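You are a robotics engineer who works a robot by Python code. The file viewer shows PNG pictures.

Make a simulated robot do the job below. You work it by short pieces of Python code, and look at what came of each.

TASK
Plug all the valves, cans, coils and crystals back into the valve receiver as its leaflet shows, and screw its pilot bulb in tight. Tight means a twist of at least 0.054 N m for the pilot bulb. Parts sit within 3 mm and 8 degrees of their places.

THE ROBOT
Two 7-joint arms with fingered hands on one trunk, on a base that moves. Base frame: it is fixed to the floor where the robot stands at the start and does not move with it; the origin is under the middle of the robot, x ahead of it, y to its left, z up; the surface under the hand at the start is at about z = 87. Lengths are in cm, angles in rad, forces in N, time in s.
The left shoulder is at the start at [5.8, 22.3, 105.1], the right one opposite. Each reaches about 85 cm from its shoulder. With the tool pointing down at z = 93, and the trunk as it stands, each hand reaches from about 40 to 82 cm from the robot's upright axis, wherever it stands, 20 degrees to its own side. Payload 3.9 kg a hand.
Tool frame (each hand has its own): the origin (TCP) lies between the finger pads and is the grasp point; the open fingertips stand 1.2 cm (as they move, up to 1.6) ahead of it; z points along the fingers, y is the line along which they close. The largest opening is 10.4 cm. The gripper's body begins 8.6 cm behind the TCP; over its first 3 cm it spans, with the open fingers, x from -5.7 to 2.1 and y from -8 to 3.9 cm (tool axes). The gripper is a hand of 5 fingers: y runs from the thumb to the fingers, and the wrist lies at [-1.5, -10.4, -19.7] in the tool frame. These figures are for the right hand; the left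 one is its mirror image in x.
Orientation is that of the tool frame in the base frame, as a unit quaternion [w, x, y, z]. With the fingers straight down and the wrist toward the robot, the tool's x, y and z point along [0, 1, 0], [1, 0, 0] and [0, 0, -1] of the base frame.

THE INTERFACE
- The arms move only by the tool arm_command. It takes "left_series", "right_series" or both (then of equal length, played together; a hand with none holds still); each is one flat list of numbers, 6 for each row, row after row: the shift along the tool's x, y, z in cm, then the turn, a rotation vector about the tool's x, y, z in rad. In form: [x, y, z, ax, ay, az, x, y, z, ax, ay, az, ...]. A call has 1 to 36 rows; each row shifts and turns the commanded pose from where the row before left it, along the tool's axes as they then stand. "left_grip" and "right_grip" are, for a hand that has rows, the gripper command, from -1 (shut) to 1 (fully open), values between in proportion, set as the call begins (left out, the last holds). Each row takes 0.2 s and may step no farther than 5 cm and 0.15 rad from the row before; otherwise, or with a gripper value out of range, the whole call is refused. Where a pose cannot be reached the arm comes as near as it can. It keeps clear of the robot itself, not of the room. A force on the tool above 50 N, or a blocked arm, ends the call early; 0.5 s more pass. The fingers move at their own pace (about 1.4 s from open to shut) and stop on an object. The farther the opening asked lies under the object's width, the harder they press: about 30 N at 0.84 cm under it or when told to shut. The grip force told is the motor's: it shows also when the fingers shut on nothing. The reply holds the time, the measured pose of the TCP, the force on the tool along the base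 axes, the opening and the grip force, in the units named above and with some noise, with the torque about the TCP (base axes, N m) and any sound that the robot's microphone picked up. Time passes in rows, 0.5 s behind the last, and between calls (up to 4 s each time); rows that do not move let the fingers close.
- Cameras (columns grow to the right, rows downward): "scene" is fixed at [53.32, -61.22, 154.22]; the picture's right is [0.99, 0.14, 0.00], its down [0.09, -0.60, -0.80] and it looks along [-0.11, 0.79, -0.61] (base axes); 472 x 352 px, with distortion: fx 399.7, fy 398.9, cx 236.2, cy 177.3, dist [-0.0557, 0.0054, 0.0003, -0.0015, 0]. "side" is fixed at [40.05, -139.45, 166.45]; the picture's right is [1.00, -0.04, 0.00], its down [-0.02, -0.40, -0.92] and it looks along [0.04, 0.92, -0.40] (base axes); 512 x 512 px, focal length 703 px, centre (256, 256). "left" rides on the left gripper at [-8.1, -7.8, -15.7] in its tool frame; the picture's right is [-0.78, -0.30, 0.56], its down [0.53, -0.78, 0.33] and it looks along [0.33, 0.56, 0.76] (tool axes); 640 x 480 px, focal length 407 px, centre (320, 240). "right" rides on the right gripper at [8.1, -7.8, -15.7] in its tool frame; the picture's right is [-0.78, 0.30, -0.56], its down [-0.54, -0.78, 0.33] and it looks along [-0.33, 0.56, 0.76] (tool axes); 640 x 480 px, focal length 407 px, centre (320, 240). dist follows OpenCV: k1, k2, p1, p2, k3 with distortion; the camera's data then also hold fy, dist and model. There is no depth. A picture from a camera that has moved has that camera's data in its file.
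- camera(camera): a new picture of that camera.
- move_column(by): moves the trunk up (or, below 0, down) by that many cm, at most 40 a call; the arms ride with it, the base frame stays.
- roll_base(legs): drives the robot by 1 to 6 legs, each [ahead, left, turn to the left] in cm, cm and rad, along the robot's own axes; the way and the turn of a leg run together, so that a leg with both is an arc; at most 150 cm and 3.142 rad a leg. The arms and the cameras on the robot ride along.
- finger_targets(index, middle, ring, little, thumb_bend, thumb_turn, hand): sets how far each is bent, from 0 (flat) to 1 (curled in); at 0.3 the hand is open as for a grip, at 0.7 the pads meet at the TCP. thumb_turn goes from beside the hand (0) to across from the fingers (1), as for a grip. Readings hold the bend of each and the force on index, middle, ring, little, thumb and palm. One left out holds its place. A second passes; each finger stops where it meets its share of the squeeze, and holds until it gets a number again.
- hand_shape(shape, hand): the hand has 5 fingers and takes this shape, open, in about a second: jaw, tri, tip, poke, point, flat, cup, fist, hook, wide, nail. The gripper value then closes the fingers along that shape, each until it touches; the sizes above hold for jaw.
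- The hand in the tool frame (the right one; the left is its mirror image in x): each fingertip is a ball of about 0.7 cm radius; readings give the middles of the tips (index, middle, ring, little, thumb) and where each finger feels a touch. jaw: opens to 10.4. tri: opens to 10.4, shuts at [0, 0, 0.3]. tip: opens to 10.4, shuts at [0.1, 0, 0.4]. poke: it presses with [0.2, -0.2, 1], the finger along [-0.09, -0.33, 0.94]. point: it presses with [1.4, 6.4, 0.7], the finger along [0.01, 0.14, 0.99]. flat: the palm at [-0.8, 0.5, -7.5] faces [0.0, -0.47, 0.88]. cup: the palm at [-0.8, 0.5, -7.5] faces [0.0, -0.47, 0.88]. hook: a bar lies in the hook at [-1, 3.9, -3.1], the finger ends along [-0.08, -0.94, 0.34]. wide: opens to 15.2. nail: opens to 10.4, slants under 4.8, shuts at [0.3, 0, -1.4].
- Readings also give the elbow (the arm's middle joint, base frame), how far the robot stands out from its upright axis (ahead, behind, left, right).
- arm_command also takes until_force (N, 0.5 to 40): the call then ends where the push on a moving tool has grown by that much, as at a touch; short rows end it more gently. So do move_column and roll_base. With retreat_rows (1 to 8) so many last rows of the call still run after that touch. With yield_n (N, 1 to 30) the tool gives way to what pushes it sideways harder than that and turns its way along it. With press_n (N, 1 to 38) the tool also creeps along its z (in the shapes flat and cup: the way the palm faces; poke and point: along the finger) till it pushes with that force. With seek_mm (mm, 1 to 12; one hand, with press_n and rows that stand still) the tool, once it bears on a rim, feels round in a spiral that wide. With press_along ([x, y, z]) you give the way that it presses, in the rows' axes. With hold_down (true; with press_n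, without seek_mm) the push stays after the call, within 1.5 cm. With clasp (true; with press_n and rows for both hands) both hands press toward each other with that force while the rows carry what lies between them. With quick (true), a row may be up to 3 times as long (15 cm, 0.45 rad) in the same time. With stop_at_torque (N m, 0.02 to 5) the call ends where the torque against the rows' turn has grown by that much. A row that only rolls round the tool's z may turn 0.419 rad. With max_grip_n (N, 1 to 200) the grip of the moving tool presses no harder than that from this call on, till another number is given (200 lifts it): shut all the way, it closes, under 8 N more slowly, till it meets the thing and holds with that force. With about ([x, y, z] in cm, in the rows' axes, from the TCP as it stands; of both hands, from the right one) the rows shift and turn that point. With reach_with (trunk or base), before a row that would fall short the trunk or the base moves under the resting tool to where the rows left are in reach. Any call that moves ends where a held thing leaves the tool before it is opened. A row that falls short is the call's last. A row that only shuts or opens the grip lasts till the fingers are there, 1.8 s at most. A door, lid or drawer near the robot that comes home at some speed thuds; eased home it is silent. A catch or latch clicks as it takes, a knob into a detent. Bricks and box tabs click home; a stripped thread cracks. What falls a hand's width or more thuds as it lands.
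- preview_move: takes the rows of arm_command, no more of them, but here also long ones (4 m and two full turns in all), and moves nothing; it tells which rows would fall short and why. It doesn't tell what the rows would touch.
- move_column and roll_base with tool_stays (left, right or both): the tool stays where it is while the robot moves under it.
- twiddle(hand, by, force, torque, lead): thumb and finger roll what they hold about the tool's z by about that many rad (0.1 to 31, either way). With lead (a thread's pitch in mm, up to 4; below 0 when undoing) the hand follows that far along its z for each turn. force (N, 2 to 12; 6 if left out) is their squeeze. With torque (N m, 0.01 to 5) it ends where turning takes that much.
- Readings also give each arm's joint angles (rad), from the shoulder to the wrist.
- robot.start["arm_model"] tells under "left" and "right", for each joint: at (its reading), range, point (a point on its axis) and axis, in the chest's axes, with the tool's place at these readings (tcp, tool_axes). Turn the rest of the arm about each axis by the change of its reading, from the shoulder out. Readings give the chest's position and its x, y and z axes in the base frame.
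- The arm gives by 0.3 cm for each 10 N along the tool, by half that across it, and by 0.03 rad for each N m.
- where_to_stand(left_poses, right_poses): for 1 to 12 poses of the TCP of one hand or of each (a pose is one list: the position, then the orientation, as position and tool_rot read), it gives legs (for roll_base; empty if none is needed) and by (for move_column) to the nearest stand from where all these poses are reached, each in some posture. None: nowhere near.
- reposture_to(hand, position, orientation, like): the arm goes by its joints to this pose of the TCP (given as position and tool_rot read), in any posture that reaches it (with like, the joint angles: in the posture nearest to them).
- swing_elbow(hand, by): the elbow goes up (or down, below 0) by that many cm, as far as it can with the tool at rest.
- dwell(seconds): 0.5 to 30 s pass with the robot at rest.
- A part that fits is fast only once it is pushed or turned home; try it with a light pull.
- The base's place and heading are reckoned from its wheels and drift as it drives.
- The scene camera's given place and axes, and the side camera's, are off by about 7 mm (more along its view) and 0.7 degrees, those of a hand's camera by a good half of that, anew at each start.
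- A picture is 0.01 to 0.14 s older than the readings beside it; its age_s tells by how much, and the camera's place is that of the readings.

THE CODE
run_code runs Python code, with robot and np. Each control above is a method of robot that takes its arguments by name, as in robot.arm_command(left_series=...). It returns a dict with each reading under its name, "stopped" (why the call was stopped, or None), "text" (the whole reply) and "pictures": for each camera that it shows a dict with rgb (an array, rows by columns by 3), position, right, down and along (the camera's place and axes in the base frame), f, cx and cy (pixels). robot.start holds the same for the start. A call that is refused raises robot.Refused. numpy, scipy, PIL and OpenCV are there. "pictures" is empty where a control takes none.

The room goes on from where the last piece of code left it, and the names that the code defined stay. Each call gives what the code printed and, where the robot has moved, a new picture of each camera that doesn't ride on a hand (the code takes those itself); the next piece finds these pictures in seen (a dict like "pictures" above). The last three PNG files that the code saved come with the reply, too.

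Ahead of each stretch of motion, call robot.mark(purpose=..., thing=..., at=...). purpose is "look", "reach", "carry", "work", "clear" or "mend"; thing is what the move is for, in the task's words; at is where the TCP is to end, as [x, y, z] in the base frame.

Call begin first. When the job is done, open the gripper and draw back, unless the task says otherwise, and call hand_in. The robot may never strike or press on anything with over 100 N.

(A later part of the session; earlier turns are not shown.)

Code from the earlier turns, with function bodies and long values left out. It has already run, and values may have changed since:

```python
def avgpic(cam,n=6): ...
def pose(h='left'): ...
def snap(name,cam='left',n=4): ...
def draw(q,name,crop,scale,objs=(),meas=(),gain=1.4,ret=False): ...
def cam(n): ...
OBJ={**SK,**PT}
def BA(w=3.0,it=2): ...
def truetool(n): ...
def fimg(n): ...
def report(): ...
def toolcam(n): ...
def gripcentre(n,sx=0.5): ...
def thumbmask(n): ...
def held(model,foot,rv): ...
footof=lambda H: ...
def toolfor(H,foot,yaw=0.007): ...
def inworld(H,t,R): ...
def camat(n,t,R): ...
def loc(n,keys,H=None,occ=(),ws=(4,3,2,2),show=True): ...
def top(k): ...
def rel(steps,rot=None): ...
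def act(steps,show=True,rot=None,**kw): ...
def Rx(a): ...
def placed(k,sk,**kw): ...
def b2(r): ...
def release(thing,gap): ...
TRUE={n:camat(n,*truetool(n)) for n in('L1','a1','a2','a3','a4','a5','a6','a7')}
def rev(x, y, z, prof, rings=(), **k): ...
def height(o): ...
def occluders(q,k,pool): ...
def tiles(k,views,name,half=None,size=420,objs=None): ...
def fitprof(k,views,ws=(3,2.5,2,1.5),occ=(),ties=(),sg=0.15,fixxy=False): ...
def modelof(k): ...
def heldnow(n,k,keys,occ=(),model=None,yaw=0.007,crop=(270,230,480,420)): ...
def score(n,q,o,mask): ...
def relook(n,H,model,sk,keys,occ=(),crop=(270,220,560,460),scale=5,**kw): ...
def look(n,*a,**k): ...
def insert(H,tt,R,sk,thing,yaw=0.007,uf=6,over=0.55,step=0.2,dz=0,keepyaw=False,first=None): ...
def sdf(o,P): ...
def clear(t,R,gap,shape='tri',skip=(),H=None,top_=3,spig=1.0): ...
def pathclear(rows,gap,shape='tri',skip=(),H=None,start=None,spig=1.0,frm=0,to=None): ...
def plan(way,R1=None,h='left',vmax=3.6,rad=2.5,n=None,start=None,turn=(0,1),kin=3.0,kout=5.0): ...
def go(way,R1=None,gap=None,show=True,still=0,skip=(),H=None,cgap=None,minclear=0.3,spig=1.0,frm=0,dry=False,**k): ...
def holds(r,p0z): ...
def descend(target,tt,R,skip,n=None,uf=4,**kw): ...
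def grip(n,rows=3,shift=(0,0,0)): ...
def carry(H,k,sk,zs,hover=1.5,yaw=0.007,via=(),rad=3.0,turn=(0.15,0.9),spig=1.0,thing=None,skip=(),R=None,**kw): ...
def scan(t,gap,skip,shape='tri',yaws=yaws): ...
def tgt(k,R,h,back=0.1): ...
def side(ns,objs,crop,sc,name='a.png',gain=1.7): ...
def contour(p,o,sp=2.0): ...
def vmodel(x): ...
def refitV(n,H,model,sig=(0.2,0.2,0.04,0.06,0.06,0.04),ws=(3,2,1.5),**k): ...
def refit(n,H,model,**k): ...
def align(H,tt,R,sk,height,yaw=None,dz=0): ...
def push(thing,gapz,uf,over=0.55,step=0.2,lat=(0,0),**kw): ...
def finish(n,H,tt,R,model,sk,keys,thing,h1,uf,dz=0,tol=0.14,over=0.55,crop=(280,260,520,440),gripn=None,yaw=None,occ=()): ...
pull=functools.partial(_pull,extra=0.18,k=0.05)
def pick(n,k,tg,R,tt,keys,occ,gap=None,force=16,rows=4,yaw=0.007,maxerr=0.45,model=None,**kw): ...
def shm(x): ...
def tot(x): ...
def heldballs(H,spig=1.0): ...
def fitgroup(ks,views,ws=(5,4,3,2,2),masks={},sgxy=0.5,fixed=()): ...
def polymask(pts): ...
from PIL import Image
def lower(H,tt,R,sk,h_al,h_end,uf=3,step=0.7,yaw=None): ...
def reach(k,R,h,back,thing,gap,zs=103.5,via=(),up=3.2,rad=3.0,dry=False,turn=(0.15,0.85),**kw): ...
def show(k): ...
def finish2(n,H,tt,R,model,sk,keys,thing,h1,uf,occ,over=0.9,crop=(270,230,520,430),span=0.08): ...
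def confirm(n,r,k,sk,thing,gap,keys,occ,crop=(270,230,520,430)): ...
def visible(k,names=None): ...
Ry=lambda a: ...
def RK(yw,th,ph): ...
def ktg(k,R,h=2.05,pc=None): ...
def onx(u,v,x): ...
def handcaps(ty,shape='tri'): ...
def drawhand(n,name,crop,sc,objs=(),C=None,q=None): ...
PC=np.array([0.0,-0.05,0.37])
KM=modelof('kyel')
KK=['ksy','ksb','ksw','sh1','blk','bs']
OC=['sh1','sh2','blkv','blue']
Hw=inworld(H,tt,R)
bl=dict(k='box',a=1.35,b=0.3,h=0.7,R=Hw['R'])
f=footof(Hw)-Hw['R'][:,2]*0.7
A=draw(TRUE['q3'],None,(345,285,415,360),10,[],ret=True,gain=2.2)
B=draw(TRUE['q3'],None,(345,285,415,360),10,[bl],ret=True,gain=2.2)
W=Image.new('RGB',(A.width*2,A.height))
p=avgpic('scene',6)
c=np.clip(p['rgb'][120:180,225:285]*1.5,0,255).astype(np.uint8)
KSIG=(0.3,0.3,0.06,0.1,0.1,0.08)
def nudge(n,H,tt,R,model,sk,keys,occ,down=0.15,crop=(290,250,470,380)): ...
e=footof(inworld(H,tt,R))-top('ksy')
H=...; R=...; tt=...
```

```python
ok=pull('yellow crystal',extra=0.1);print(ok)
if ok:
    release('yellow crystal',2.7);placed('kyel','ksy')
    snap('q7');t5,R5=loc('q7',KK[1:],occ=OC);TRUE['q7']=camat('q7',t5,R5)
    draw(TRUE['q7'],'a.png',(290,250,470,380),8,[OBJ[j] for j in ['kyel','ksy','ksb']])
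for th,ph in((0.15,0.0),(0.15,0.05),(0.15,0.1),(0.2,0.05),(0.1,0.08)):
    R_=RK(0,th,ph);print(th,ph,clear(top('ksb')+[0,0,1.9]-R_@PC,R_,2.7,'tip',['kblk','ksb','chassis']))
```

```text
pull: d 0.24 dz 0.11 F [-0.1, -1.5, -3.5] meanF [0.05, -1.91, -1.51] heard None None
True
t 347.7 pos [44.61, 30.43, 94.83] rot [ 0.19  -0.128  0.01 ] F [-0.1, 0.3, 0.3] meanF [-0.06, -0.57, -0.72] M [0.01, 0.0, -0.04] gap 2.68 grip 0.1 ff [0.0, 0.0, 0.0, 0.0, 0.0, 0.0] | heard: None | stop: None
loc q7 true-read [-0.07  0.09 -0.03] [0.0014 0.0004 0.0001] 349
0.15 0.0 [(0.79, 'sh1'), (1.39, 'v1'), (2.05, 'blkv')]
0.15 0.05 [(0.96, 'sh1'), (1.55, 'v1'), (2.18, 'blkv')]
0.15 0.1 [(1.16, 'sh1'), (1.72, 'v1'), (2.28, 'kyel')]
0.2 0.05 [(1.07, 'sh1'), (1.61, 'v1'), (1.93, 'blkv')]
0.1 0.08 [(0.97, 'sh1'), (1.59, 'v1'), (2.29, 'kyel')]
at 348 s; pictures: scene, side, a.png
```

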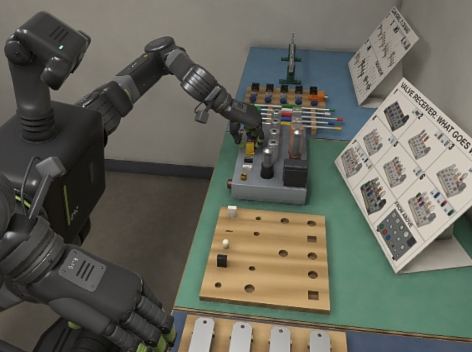

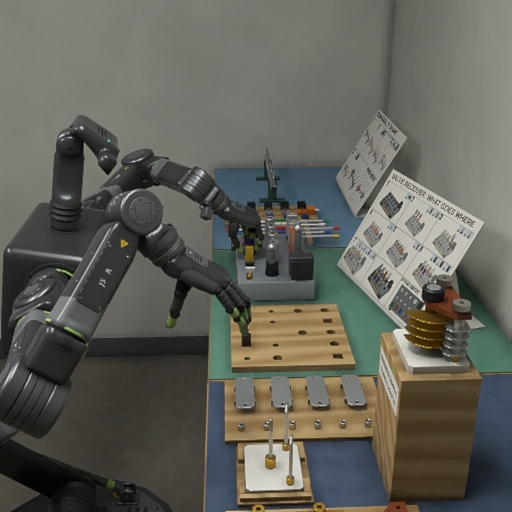

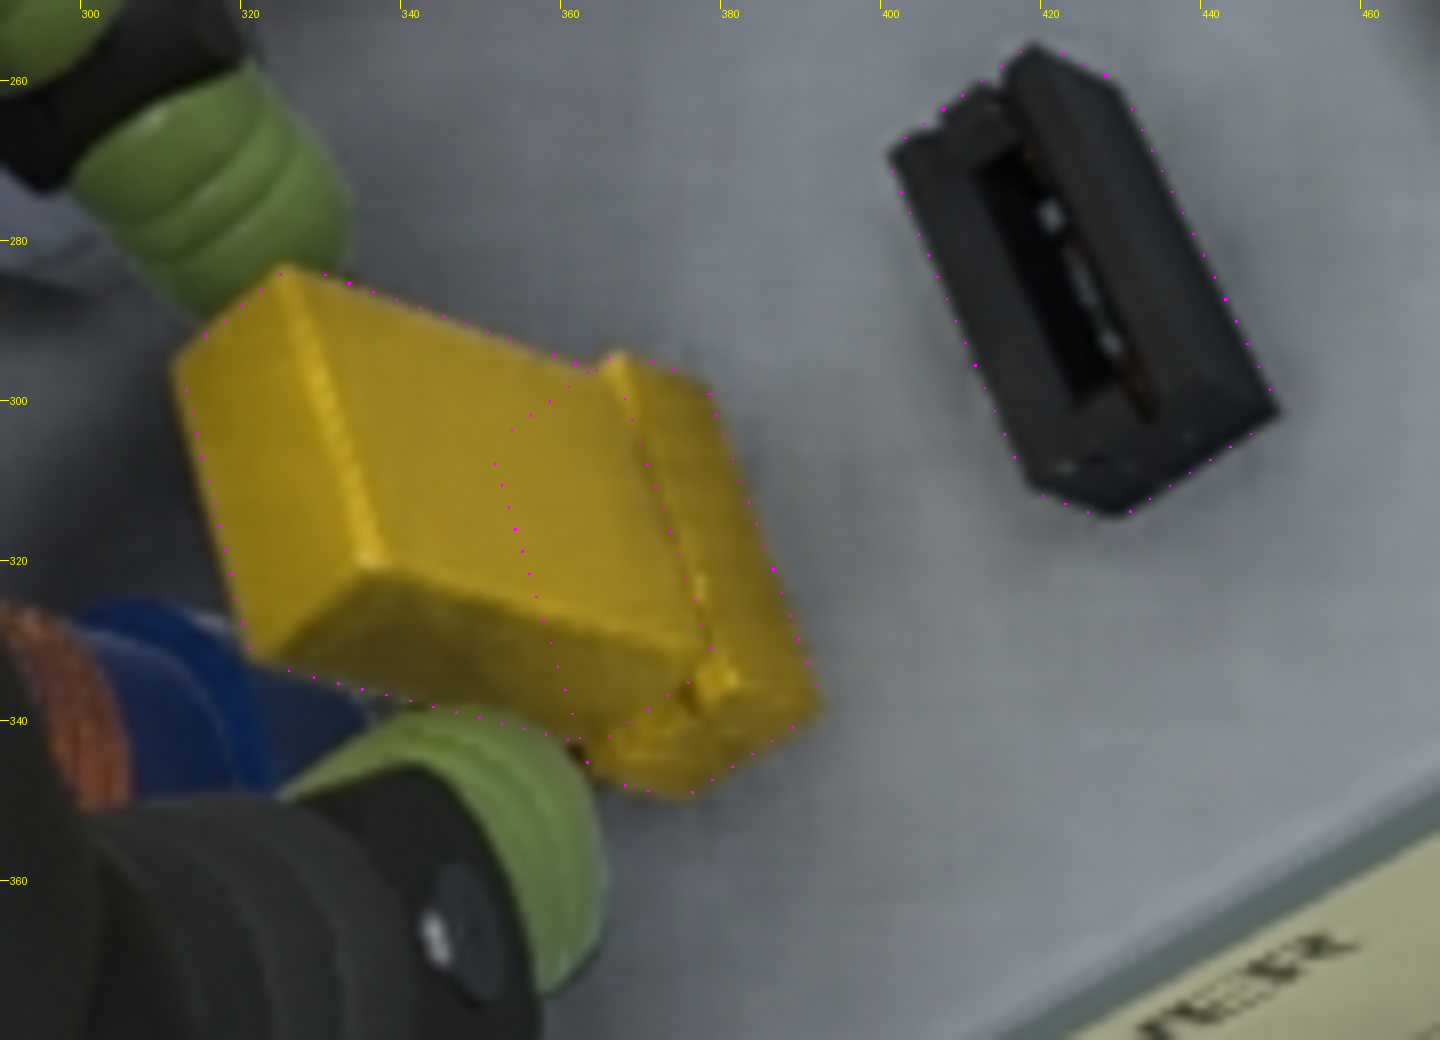

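```python
RKB=RK(0,0.15,0.08);tg=ktg('kblk',RKB,1.95)
robot.mark(purpose='reach',thing='black crystal',at=list(tg))
p0,_=pose();way=[np.r_[p0[:2],98.3],(42.6,23,98.3),(42.6,12,98),tg+[0,0,5.5],tg+[0,0,2.3]]
r=go(way,RKB,gap=3.0,rad=[1.5,4,5,2],turn=(0.3,0.85),skip=['kyel','ksy'],minclear=0.6)
snap('r1');tt,R=loc('r1',['kblk','bulb'],occ=['kblk','bulb']);TRUE['r1']=camat('r1',tt,R);print(tg-tt)
draw(TRUE['r1'],'a.png',(200,160,560,440),4,[OBJ[k] for k in ['kblk','bulb']])
```

```text
rows 16 clear [(0.95, 'blue', 0), (0.96, 'sh1', 0), (1.09, 'kblk', 15), (1.72, 'v1', 0)]
t 351.9 pos [42.91, -6.61, 92.03] rot [ 0.153 -0.076 -0.007] F [0.3, -0.2, -0.2] meanF None M [0.0, -0.02, 0.06] gap 3.08 grip 0.1 ff [0.1, 0.0, 0.0, 0.0, 0.1, 0.0] | heard: None | stop: None
loc r1 true-read [-0.04 -0.01  0.04] [-0.0004  0.0002 -0.    ] 71
[-0.03289854  0.04491024 -2.27552501]
at 352 s; pictures: scene, side, a.png
```

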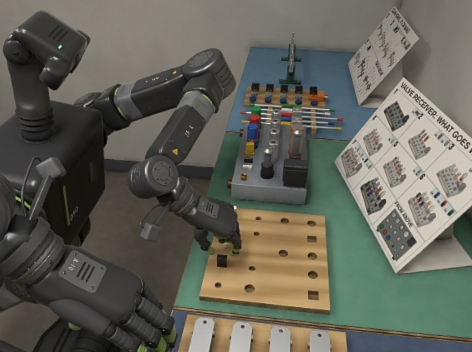

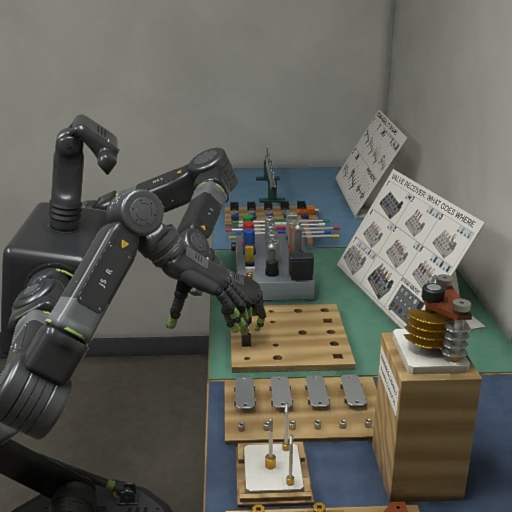

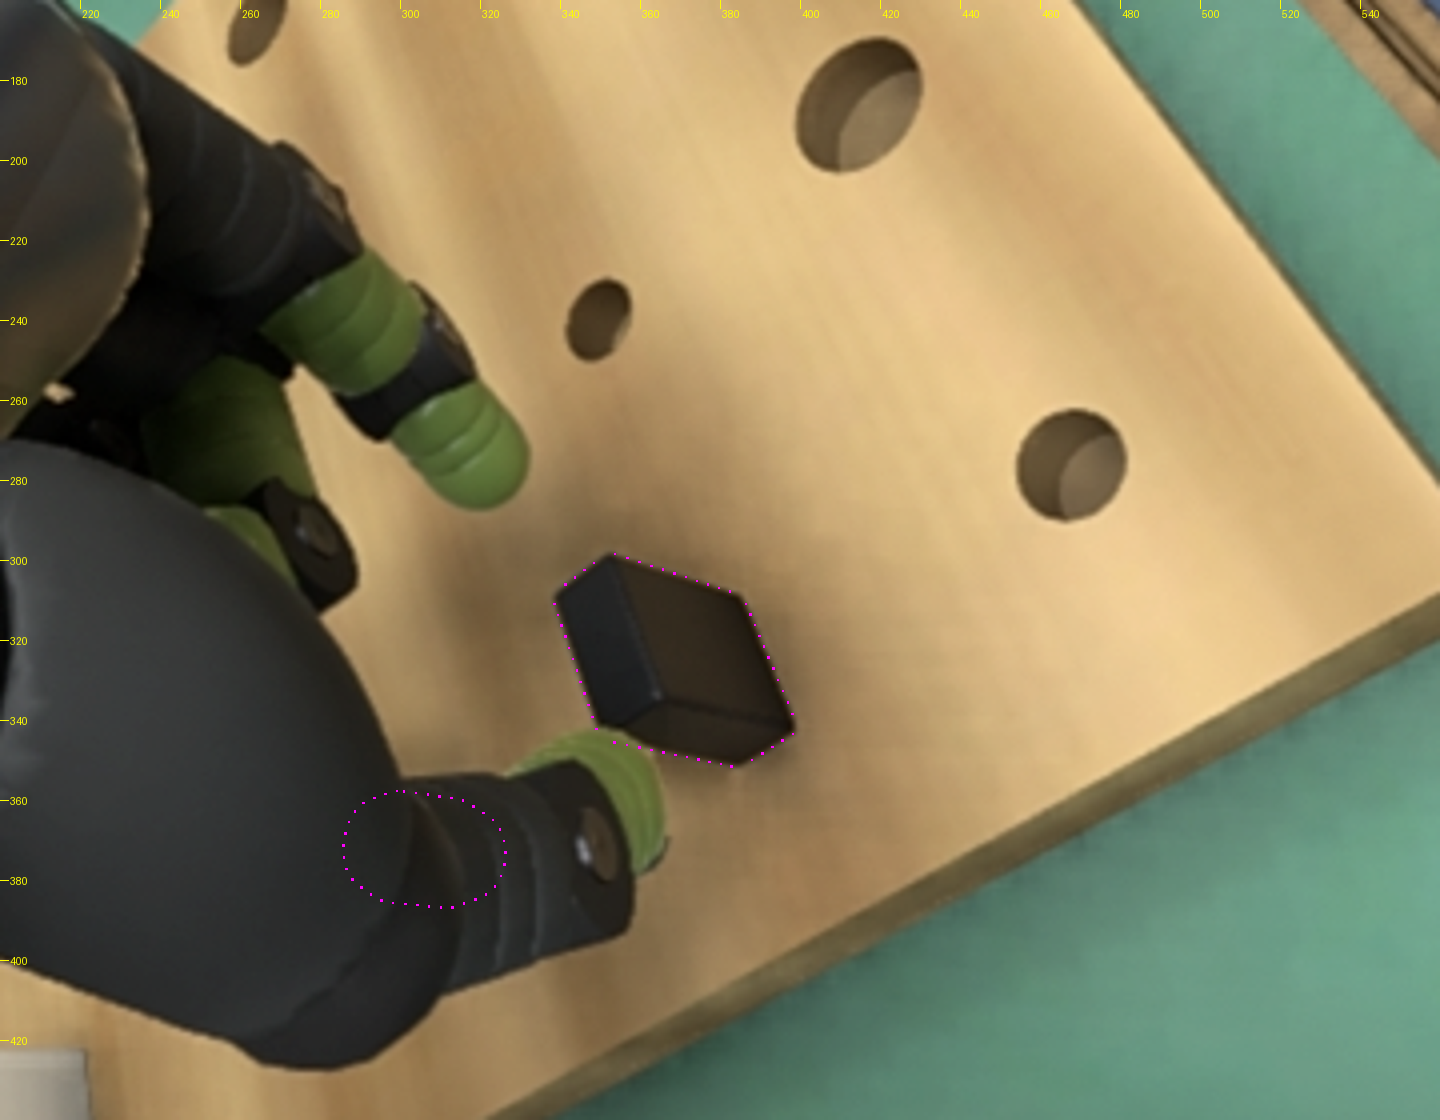

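```python
H=pick('r2','kblk',tg,RKB,tt,[],['kblk','bulb'],force=15,rows=4,yaw=0.01,maxerr=0.3,model=KM)
```

```text
rows 4 clear [(1.05, 'board', 3), (4.1, 'bulb', 2), (12.12, 'kwh', 3), (19.55, 'chassis', 3)]
t 353.5 pos [42.69, -6.59, 89.88] rot [ 0.153 -0.076 -0.007] F [0.5, -0.9, -0.9] meanF None M [-0.03, 0.0, 0.0] gap 3.08 grip 0.0 ff [0.0, 0.1, 0.1, 0.0, 0.0, 0.0] | heard: None | stop: None
loc r2a true-read [-0.02 -0.05  0.01] [-0.0003 -0.0001 -0.    ] 72
to go [ 0.17  0.06 -0.09]
t 354.8 pos [42.81, -6.48, 89.81] rot [ 0.153 -0.076 -0.007] F [0.4, 0.1, 0.3] meanF [-0.02, -0.21, 0.16] M [0.03, 0.01, -0.02] gap 1.7 grip 14.8 ff [13.9, 0.0, 0.0, 0.0, 13.9, 0.1] | heard: None | stop: None
tips [[0.0, 1.41, 0.36], [0.85, -0.25, -5.14], [2.42, -0.73, -6.11], [3.59, -0.8, -6.59], [0.05, -1.63, 0.32]] [[-0.03, 0.98, 0.31], None, None, None, [0.02, -1.01, 0.27]]
foot expected [-0.4  -0.17  2.29] fit [-0.35 -0.18  2.31] [0.002 0.004 0.04 ]
at 355 s; pictures: scene, side, b.png
```

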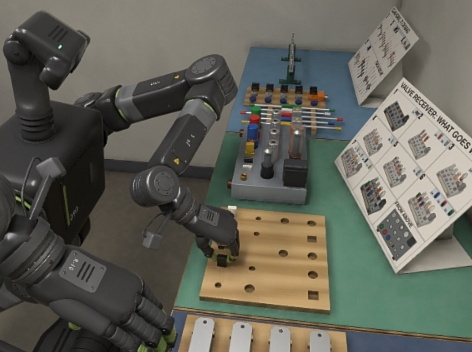

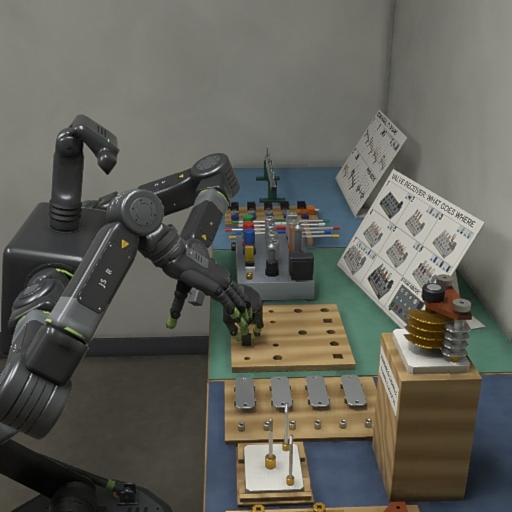

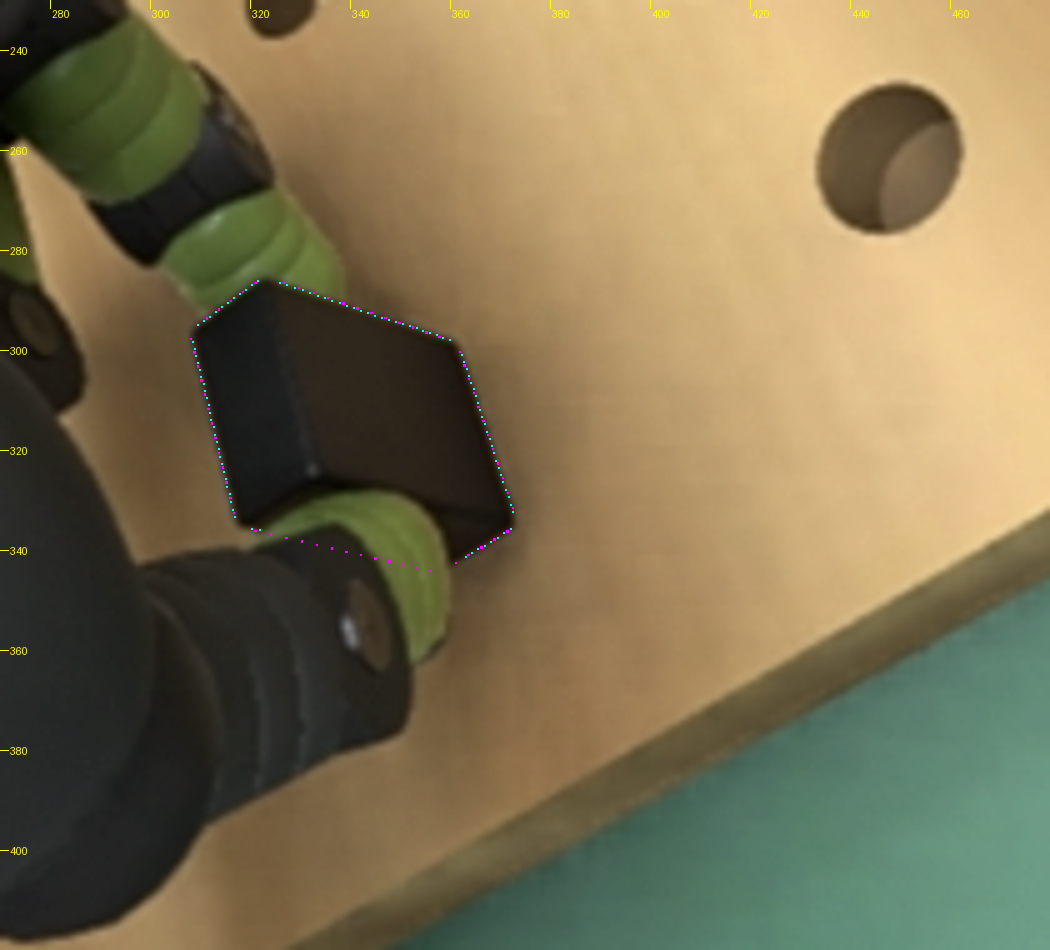

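```python
r=carry(H,'kblk','ksb',98,hover=1.5,yaw=0.006,via=[(42.3,21,98)],rad=[3,4,1.5],spig=0.9,thing='black crystal',skip=['ksb'],minclear=0.7)
KK=['ksb','ksw','sh1','blk','bs','kyel'];OC=['sh1','sh2','blkv','blue']
H,tt,R=look('r3',H,KM,'ksb',KK,OC,span=0.08,ws=(2,1.5),crop=(260,180,560,400),scale=5,sig=KSIG)
TRUE['r3']=camat('r3',tt,R)
```

```text
rows 16 clear [(1.44, 'chassis', 15), (1.59, 'sh1', 15), (1.76, 'kyel', 14), (1.96, 'blkv', 11)]
t 359.0 pos [44.48, 26.99, 96.2] rot [ 0.143 -0.086  0.03 ] F [0.4, -0.8, -0.1] meanF None M [0.03, 0.03, 0.01] gap 1.69 grip 15.3 ff [13.6, 0.0, 0.0, 0.1, 13.6, 0.0] | heard: None | stop: None
held [-0.33 -0.13  2.33] moved [0.01 0.05 0.02] [-0.004 -0.01  -0.05 ] score 5.63
loc r3 true-read [-0.05 -0.02 -0.11] [ 0.      0.0002 -0.0006] 267
foot - socket [-0.1   0.05  1.37] tilt [-0.018 -0.016  0.054]
at 359 s; pictures: scene, side, a.png
```

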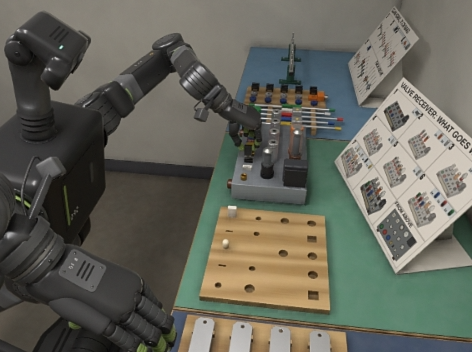

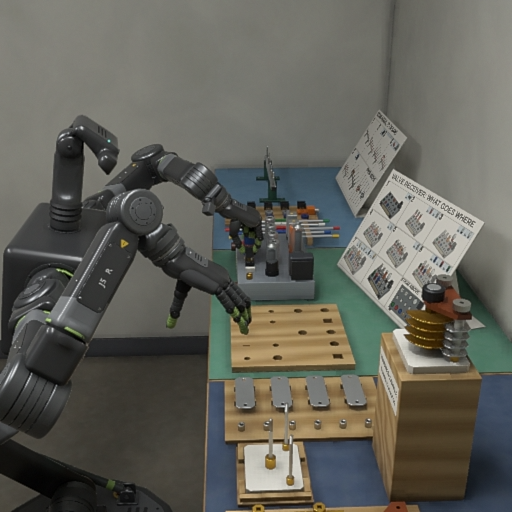

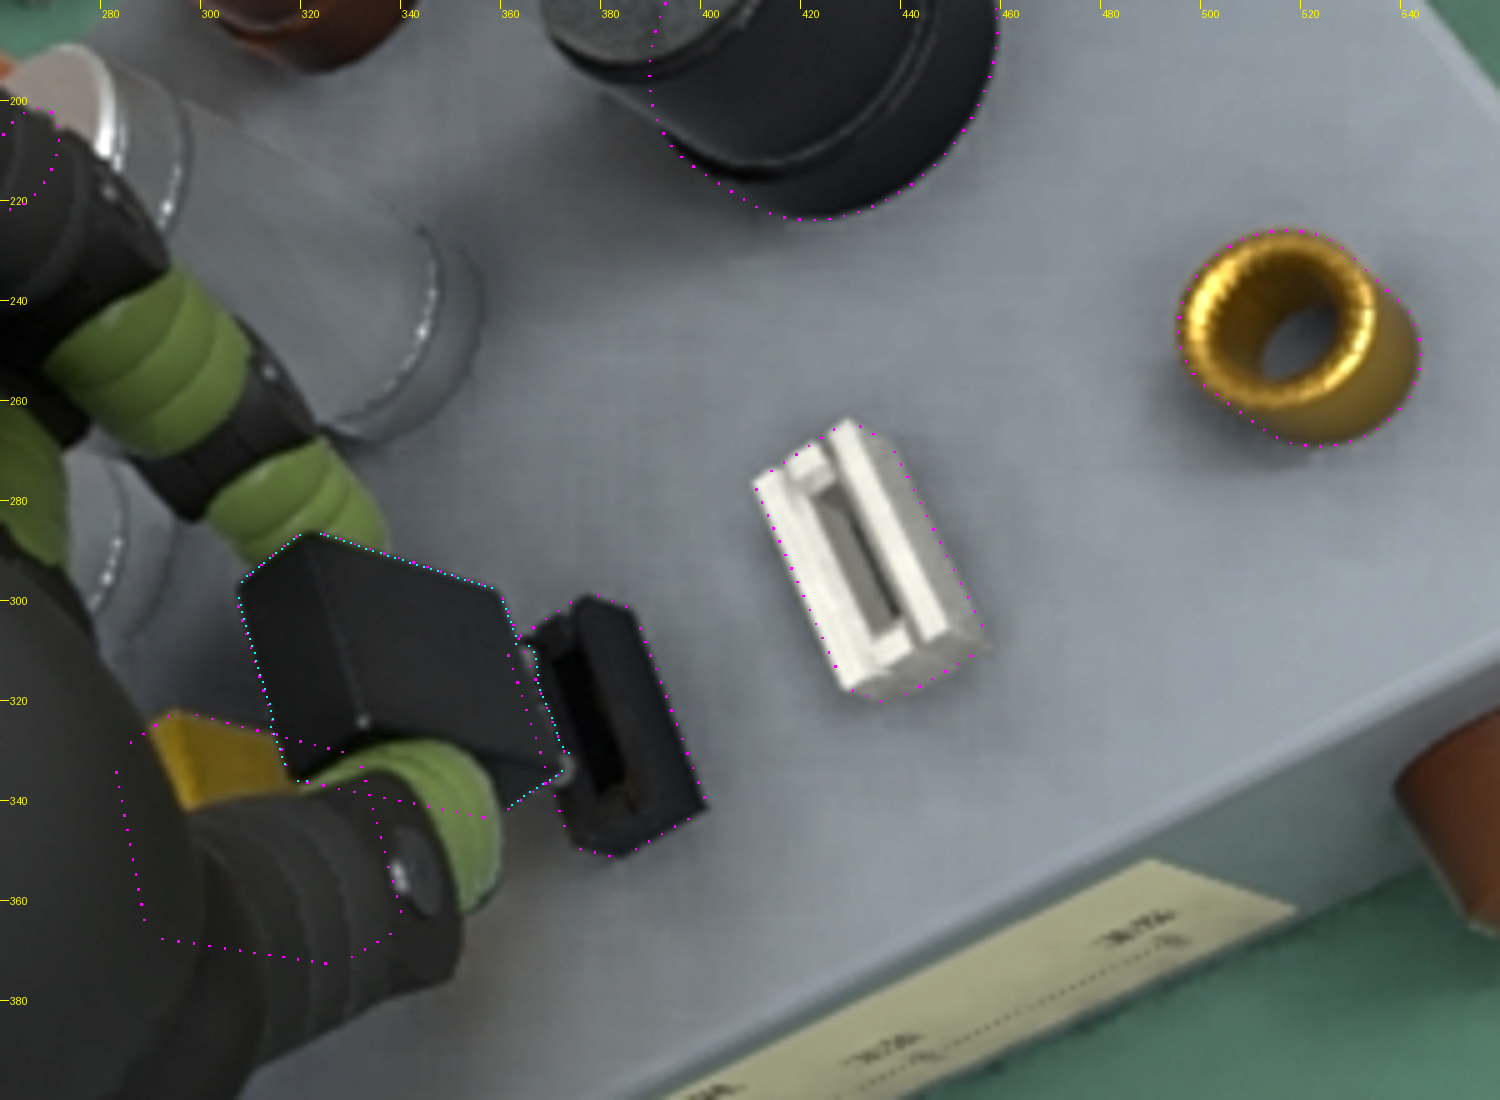

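```python
align(H,tt,R,'ksb',1.0,yaw=0.025)
KK=['ksb','ksw','blk','bs']
H,tt,R=look('r4',H,KM,'ksb',KK,OC,span=0.04,ws=(1.5,1.2),crop=(290,250,470,380),scale=8,sig=(0.1,0.1,0.04,0.04,0.04,0.03))
TRUE['r4']=camat('r4',tt,R)
draw(TRUE['r4'],'b.png',(290,270,410,360),10,[],gain=4.0)
```

```text
align [ 0.14 -0.09 -0.37] [ 0.018  0.016 -0.029]
t 359.7 pos [44.79, 26.79, 95.7] rot [ 0.163 -0.072 -0.001] F [-0.3, 0.0, -0.3] meanF None M [0.01, -0.01, -0.02] gap 1.69 grip 15.0 ff [13.7, 0.1, 0.1, 0.0, 13.7, 0.0] | heard: None | stop: None
held [-0.34 -0.16  2.33] moved [-0.01 -0.02  0.  ] [ 0.01  -0.003  0.003] score 5.52
loc r4 true-read [-0.08  0.    0.05] [-0.002  -0.0011  0.0043] 258
foot - socket [ 0.13 -0.1   1.03] tilt [-0.002  0.01   0.029]
at 360 s; pictures: scene, side, a.png, b.png
```

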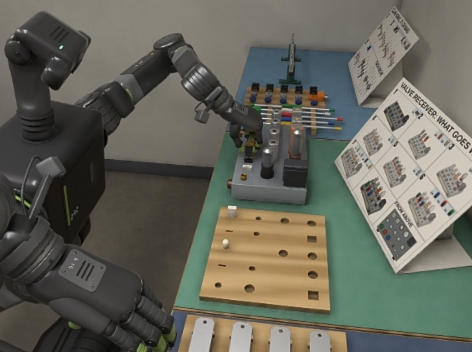

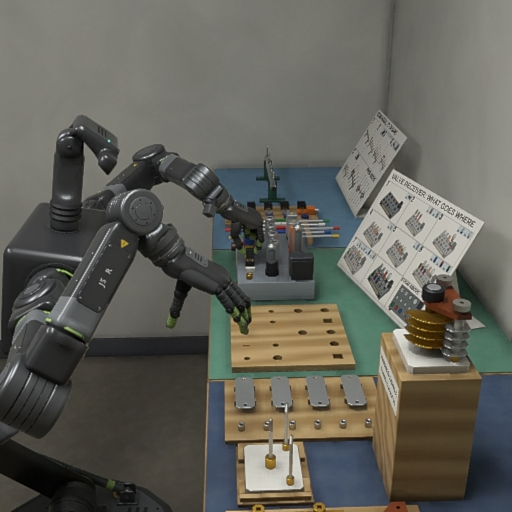

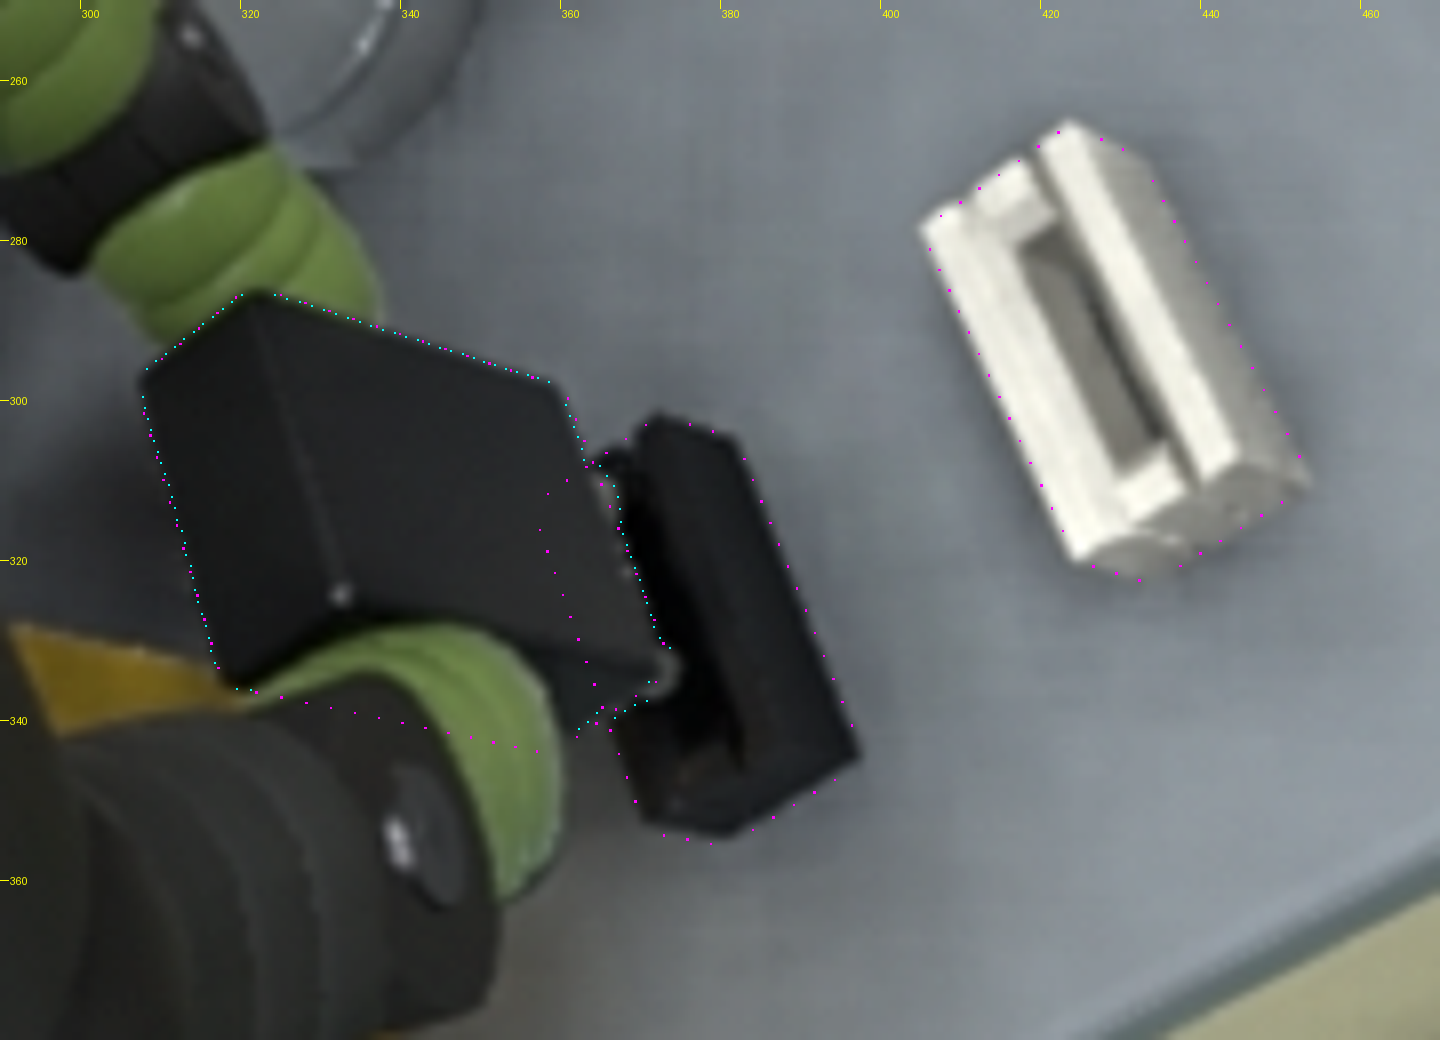

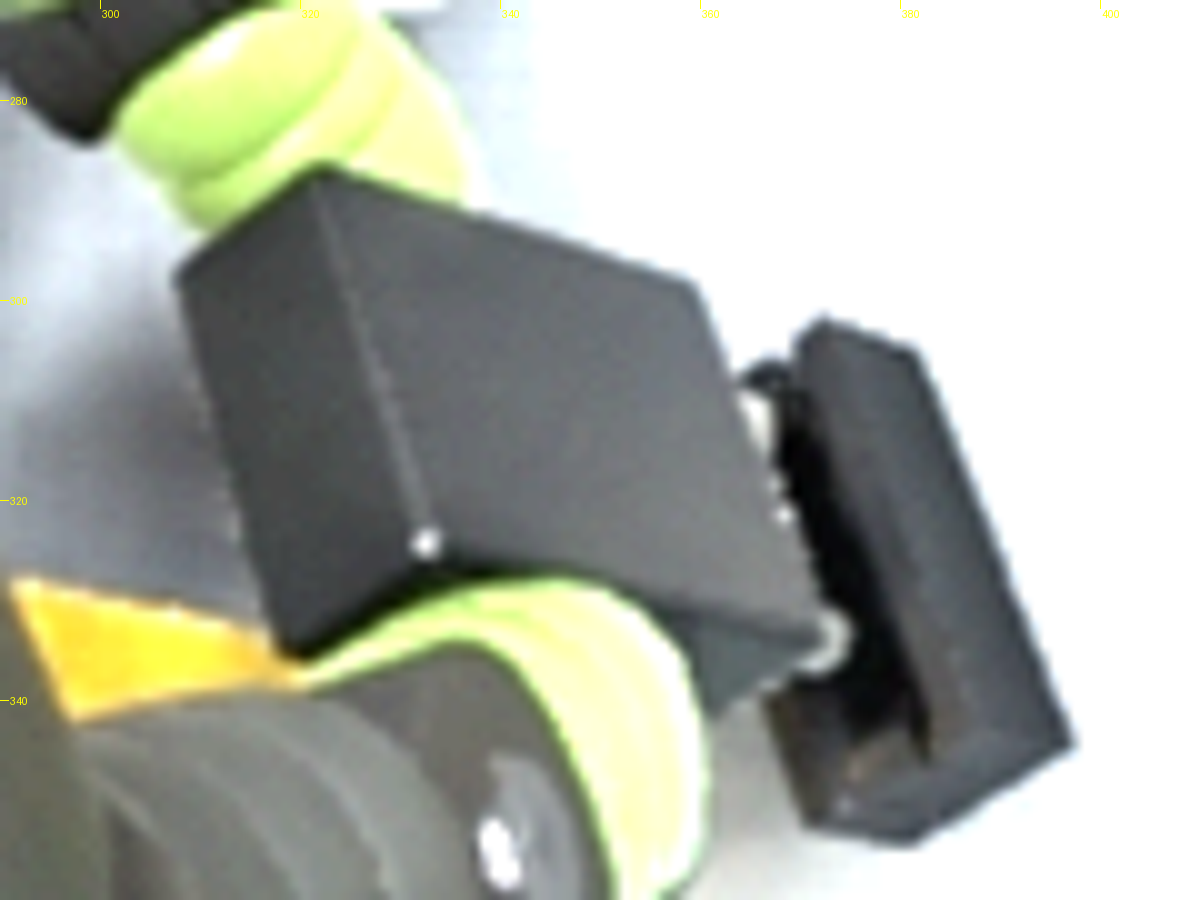

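```python
act([(-0.08,0.06,-0.12)],until_force=2)
H,tt,R=look('r5',H,KM,'ksb',KK,OC,span=0.04,ws=(1.5,1.2),crop=(290,250,470,380),scale=8,sig=(0.1,0.1,0.04,0.04,0.04,0.03));TRUE['r5']=camat('r5',tt,R)
e=footof(inworld(H,tt,R))-top('ksb')
if np.abs(e[:2]).max()<0.1:
    r=push('black crystal',e[2],7,over=0.7,step=0.15,lat=-e[:2]*0.5)
    H,tt,R=look('r6',H,KM,'ksb',KK[1:],OC,span=0.04,ws=(1.5,1.2),crop=(290,250,470,380),scale=8,sig=(0.1,0.1,0.06,0.04,0.04,0.03))
```

```text
t 360.5 pos [44.69, 26.94, 95.61] rot [ 0.16  -0.072 -0.001] F [0.0, -0.3, 0.3] meanF None M [-0.01, -0.02, 0.02] gap 1.69 grip 14.9 ff [13.7, 0.1, 0.0, 0.0, 13.6, 0.0] | heard: None | stop: None
held [-0.36 -0.19  2.33] moved [-0.01 -0.03 -0.  ] [ 0.014 -0.008  0.008] score 5.58
loc r5 true-read [ 0.01 -0.07 -0.06] [-0.0001  0.     -0.0001] 271
foot - socket [ 0.08 -0.03  0.82] tilt [-0.01   0.026  0.017]
seat z (reading) 94.79
t 363.1 pos [44.68, 26.85, 94.61] rot [ 0.163 -0.075  0.001] F [-0.8, 1.6, 2.7] meanF None M [0.01, 0.07, 0.03] gap 1.72 grip 14.9 ff [13.9, 0.0, 0.1, 0.1, 14.6, 0.0] | heard: snap | stop: stopped in row 11 (left hand): the force on the tool changed by as much as was asked; the commanded pose now lies on the row's line, as far along as the tool got
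held [-0.33 -0.14  2.33] moved [ 0.03  0.05 -0.  ] [ 0.002 -0.012  0.002] score 4.98
loc r6 true-read [-0.08  0.09 -0.01] [-0.0003  0.0001 -0.0003] 227
foot - socket [ 0.04  0.07 -0.11] tilt [-0.019  0.026  0.017]
at 363 s; pictures: scene, side, a.png
```

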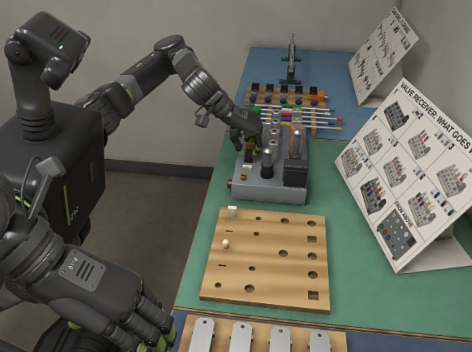

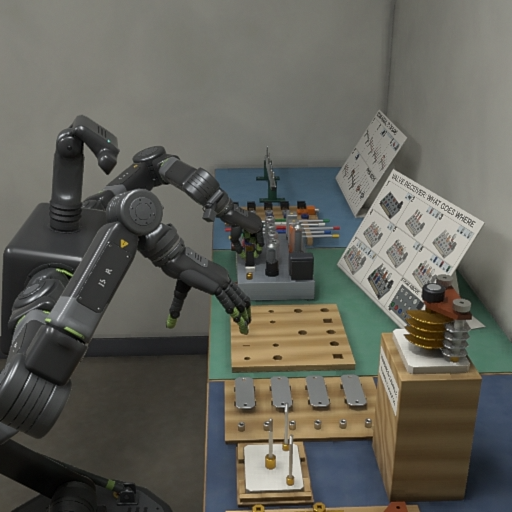

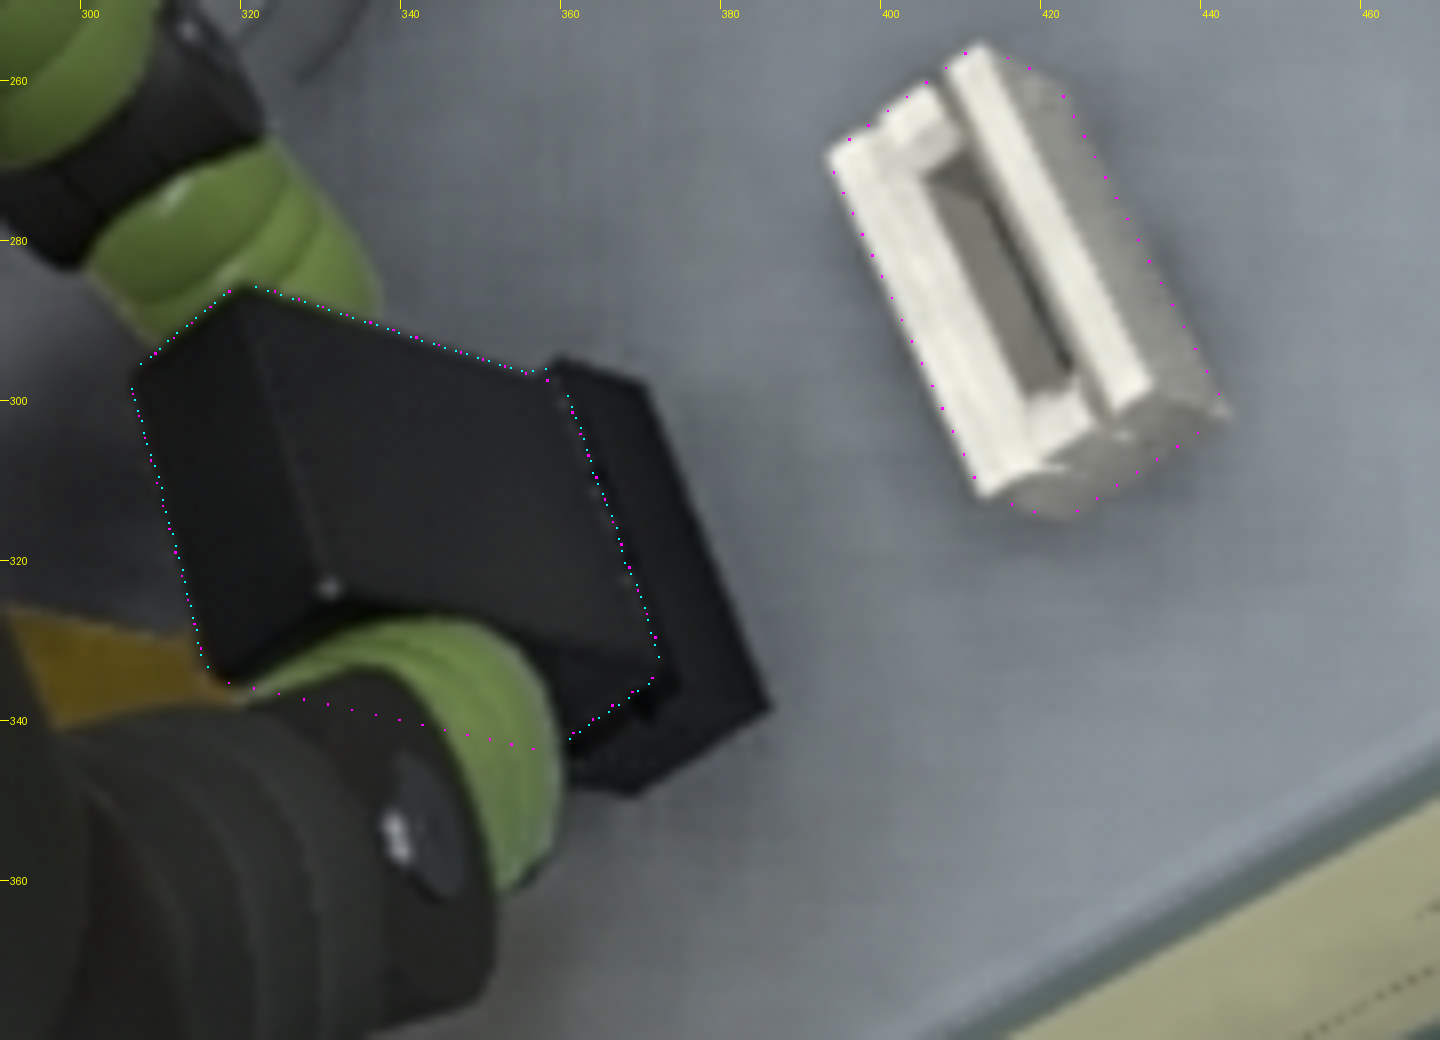

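```python
ok=pull('black crystal',extra=0.1);print(ok)
if ok:
    release('black crystal',2.7);placed('kblk','ksb')
    snap('r7');t5,R5=loc('r7',KK[1:],occ=OC);TRUE['r7']=camat('r7',t5,R5)
    draw(TRUE['r7'],'a.png',(290,250,470,380),8,[OBJ[j] for j in ['kblk','ksb','ksw']],gain=2.0)
for yw in (0,0.1):
  for th,ph in((-0.2,0.15),(-0.2,0.2),(-0.25,0.18),(-0.3,0.15),(-0.35,0.15),(-0.4,0.1),(-0.35,0.2)):
    R_=RK(yw,th,ph);print(yw,th,ph,clear(top('ksw')+[0,0,1.9]-R_@PC,R_,2.7,'tip',['kwh','ksw','chassis']))
```

```text
pull: d 0.24 dz 0.05 F [-0.8, 0.2, -1.9] meanF [-0.62, -0.17, -1.17] heard None None
True
t 365.6 pos [44.63, 27.0, 94.75] rot [ 0.161 -0.074 -0.001] F [-0.3, 0.0, -0.8] meanF [-0.34, -0.15, -0.52] M [0.01, -0.04, 0.0] gap 2.66 grip 0.1 ff [0.0, 0.1, 0.1, 0.1, 0.1, 0.0] | heard: None | stop: None
loc r7 true-read [-0.04  0.03  0.01] [-0.0003 -0.0003  0.0003] 226
0 -0.2 0.15 [(0.86, 'blkv'), (1.81, 'kblk'), (1.92, 'sh1')]
0 -0.2 0.2 [(1.02, 'blkv'), (1.8, 'kblk'), (2.17, 'blk')]
0 -0.25 0.18 [(1.11, 'blkv'), (1.66, 'kblk'), (1.97, 'sh1')]
0 -0.3 0.15 [(1.16, 'blkv'), (1.51, 'kblk'), (1.76, 'sh1')]
0 -0.35 0.15 [(1.24, 'blkv'), (1.34, 'kblk'), (1.71, 'sh1')]
0 -0.4 0.1 [(1.16, 'kblk'), (1.19, 'blkv'), (1.4, 'sh1')]
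0 -0.35 0.2 [(1.31, 'kblk'), (1.34, 'blkv'), (1.88, 'kyel')]
0.1 -0.2 0.15 [(1.16, 'blkv'), (1.78, 'kblk'), (2.09, 'sh1')]
0.1 -0.2 0.2 [(1.32, 'blkv'), (1.76, 'kblk'), (2.23, 'blk')]
0.1 -0.25 0.18 [(1.38, 'blkv'), (1.62, 'kblk'), (2.14, 'sh1')]
0.1 -0.3 0.15 [(1.38, 'blkv'), (1.48, 'kblk'), (1.92, 'sh1')]
0.1 -0.35 0.15 [(1.3, 'kblk'), (1.43, 'blkv'), (1.83, 'sh1')]
0.1 -0.4 0.1 [(1.14, 'kblk'), (1.38, 'blkv'), (1.45, 'sh1')]
0.1 -0.35 0.2 [(1.26, 'kblk'), (1.53, 'blkv'), (1.85, 'kyel')]
at 366 s; pictures: scene, side, a.png
```

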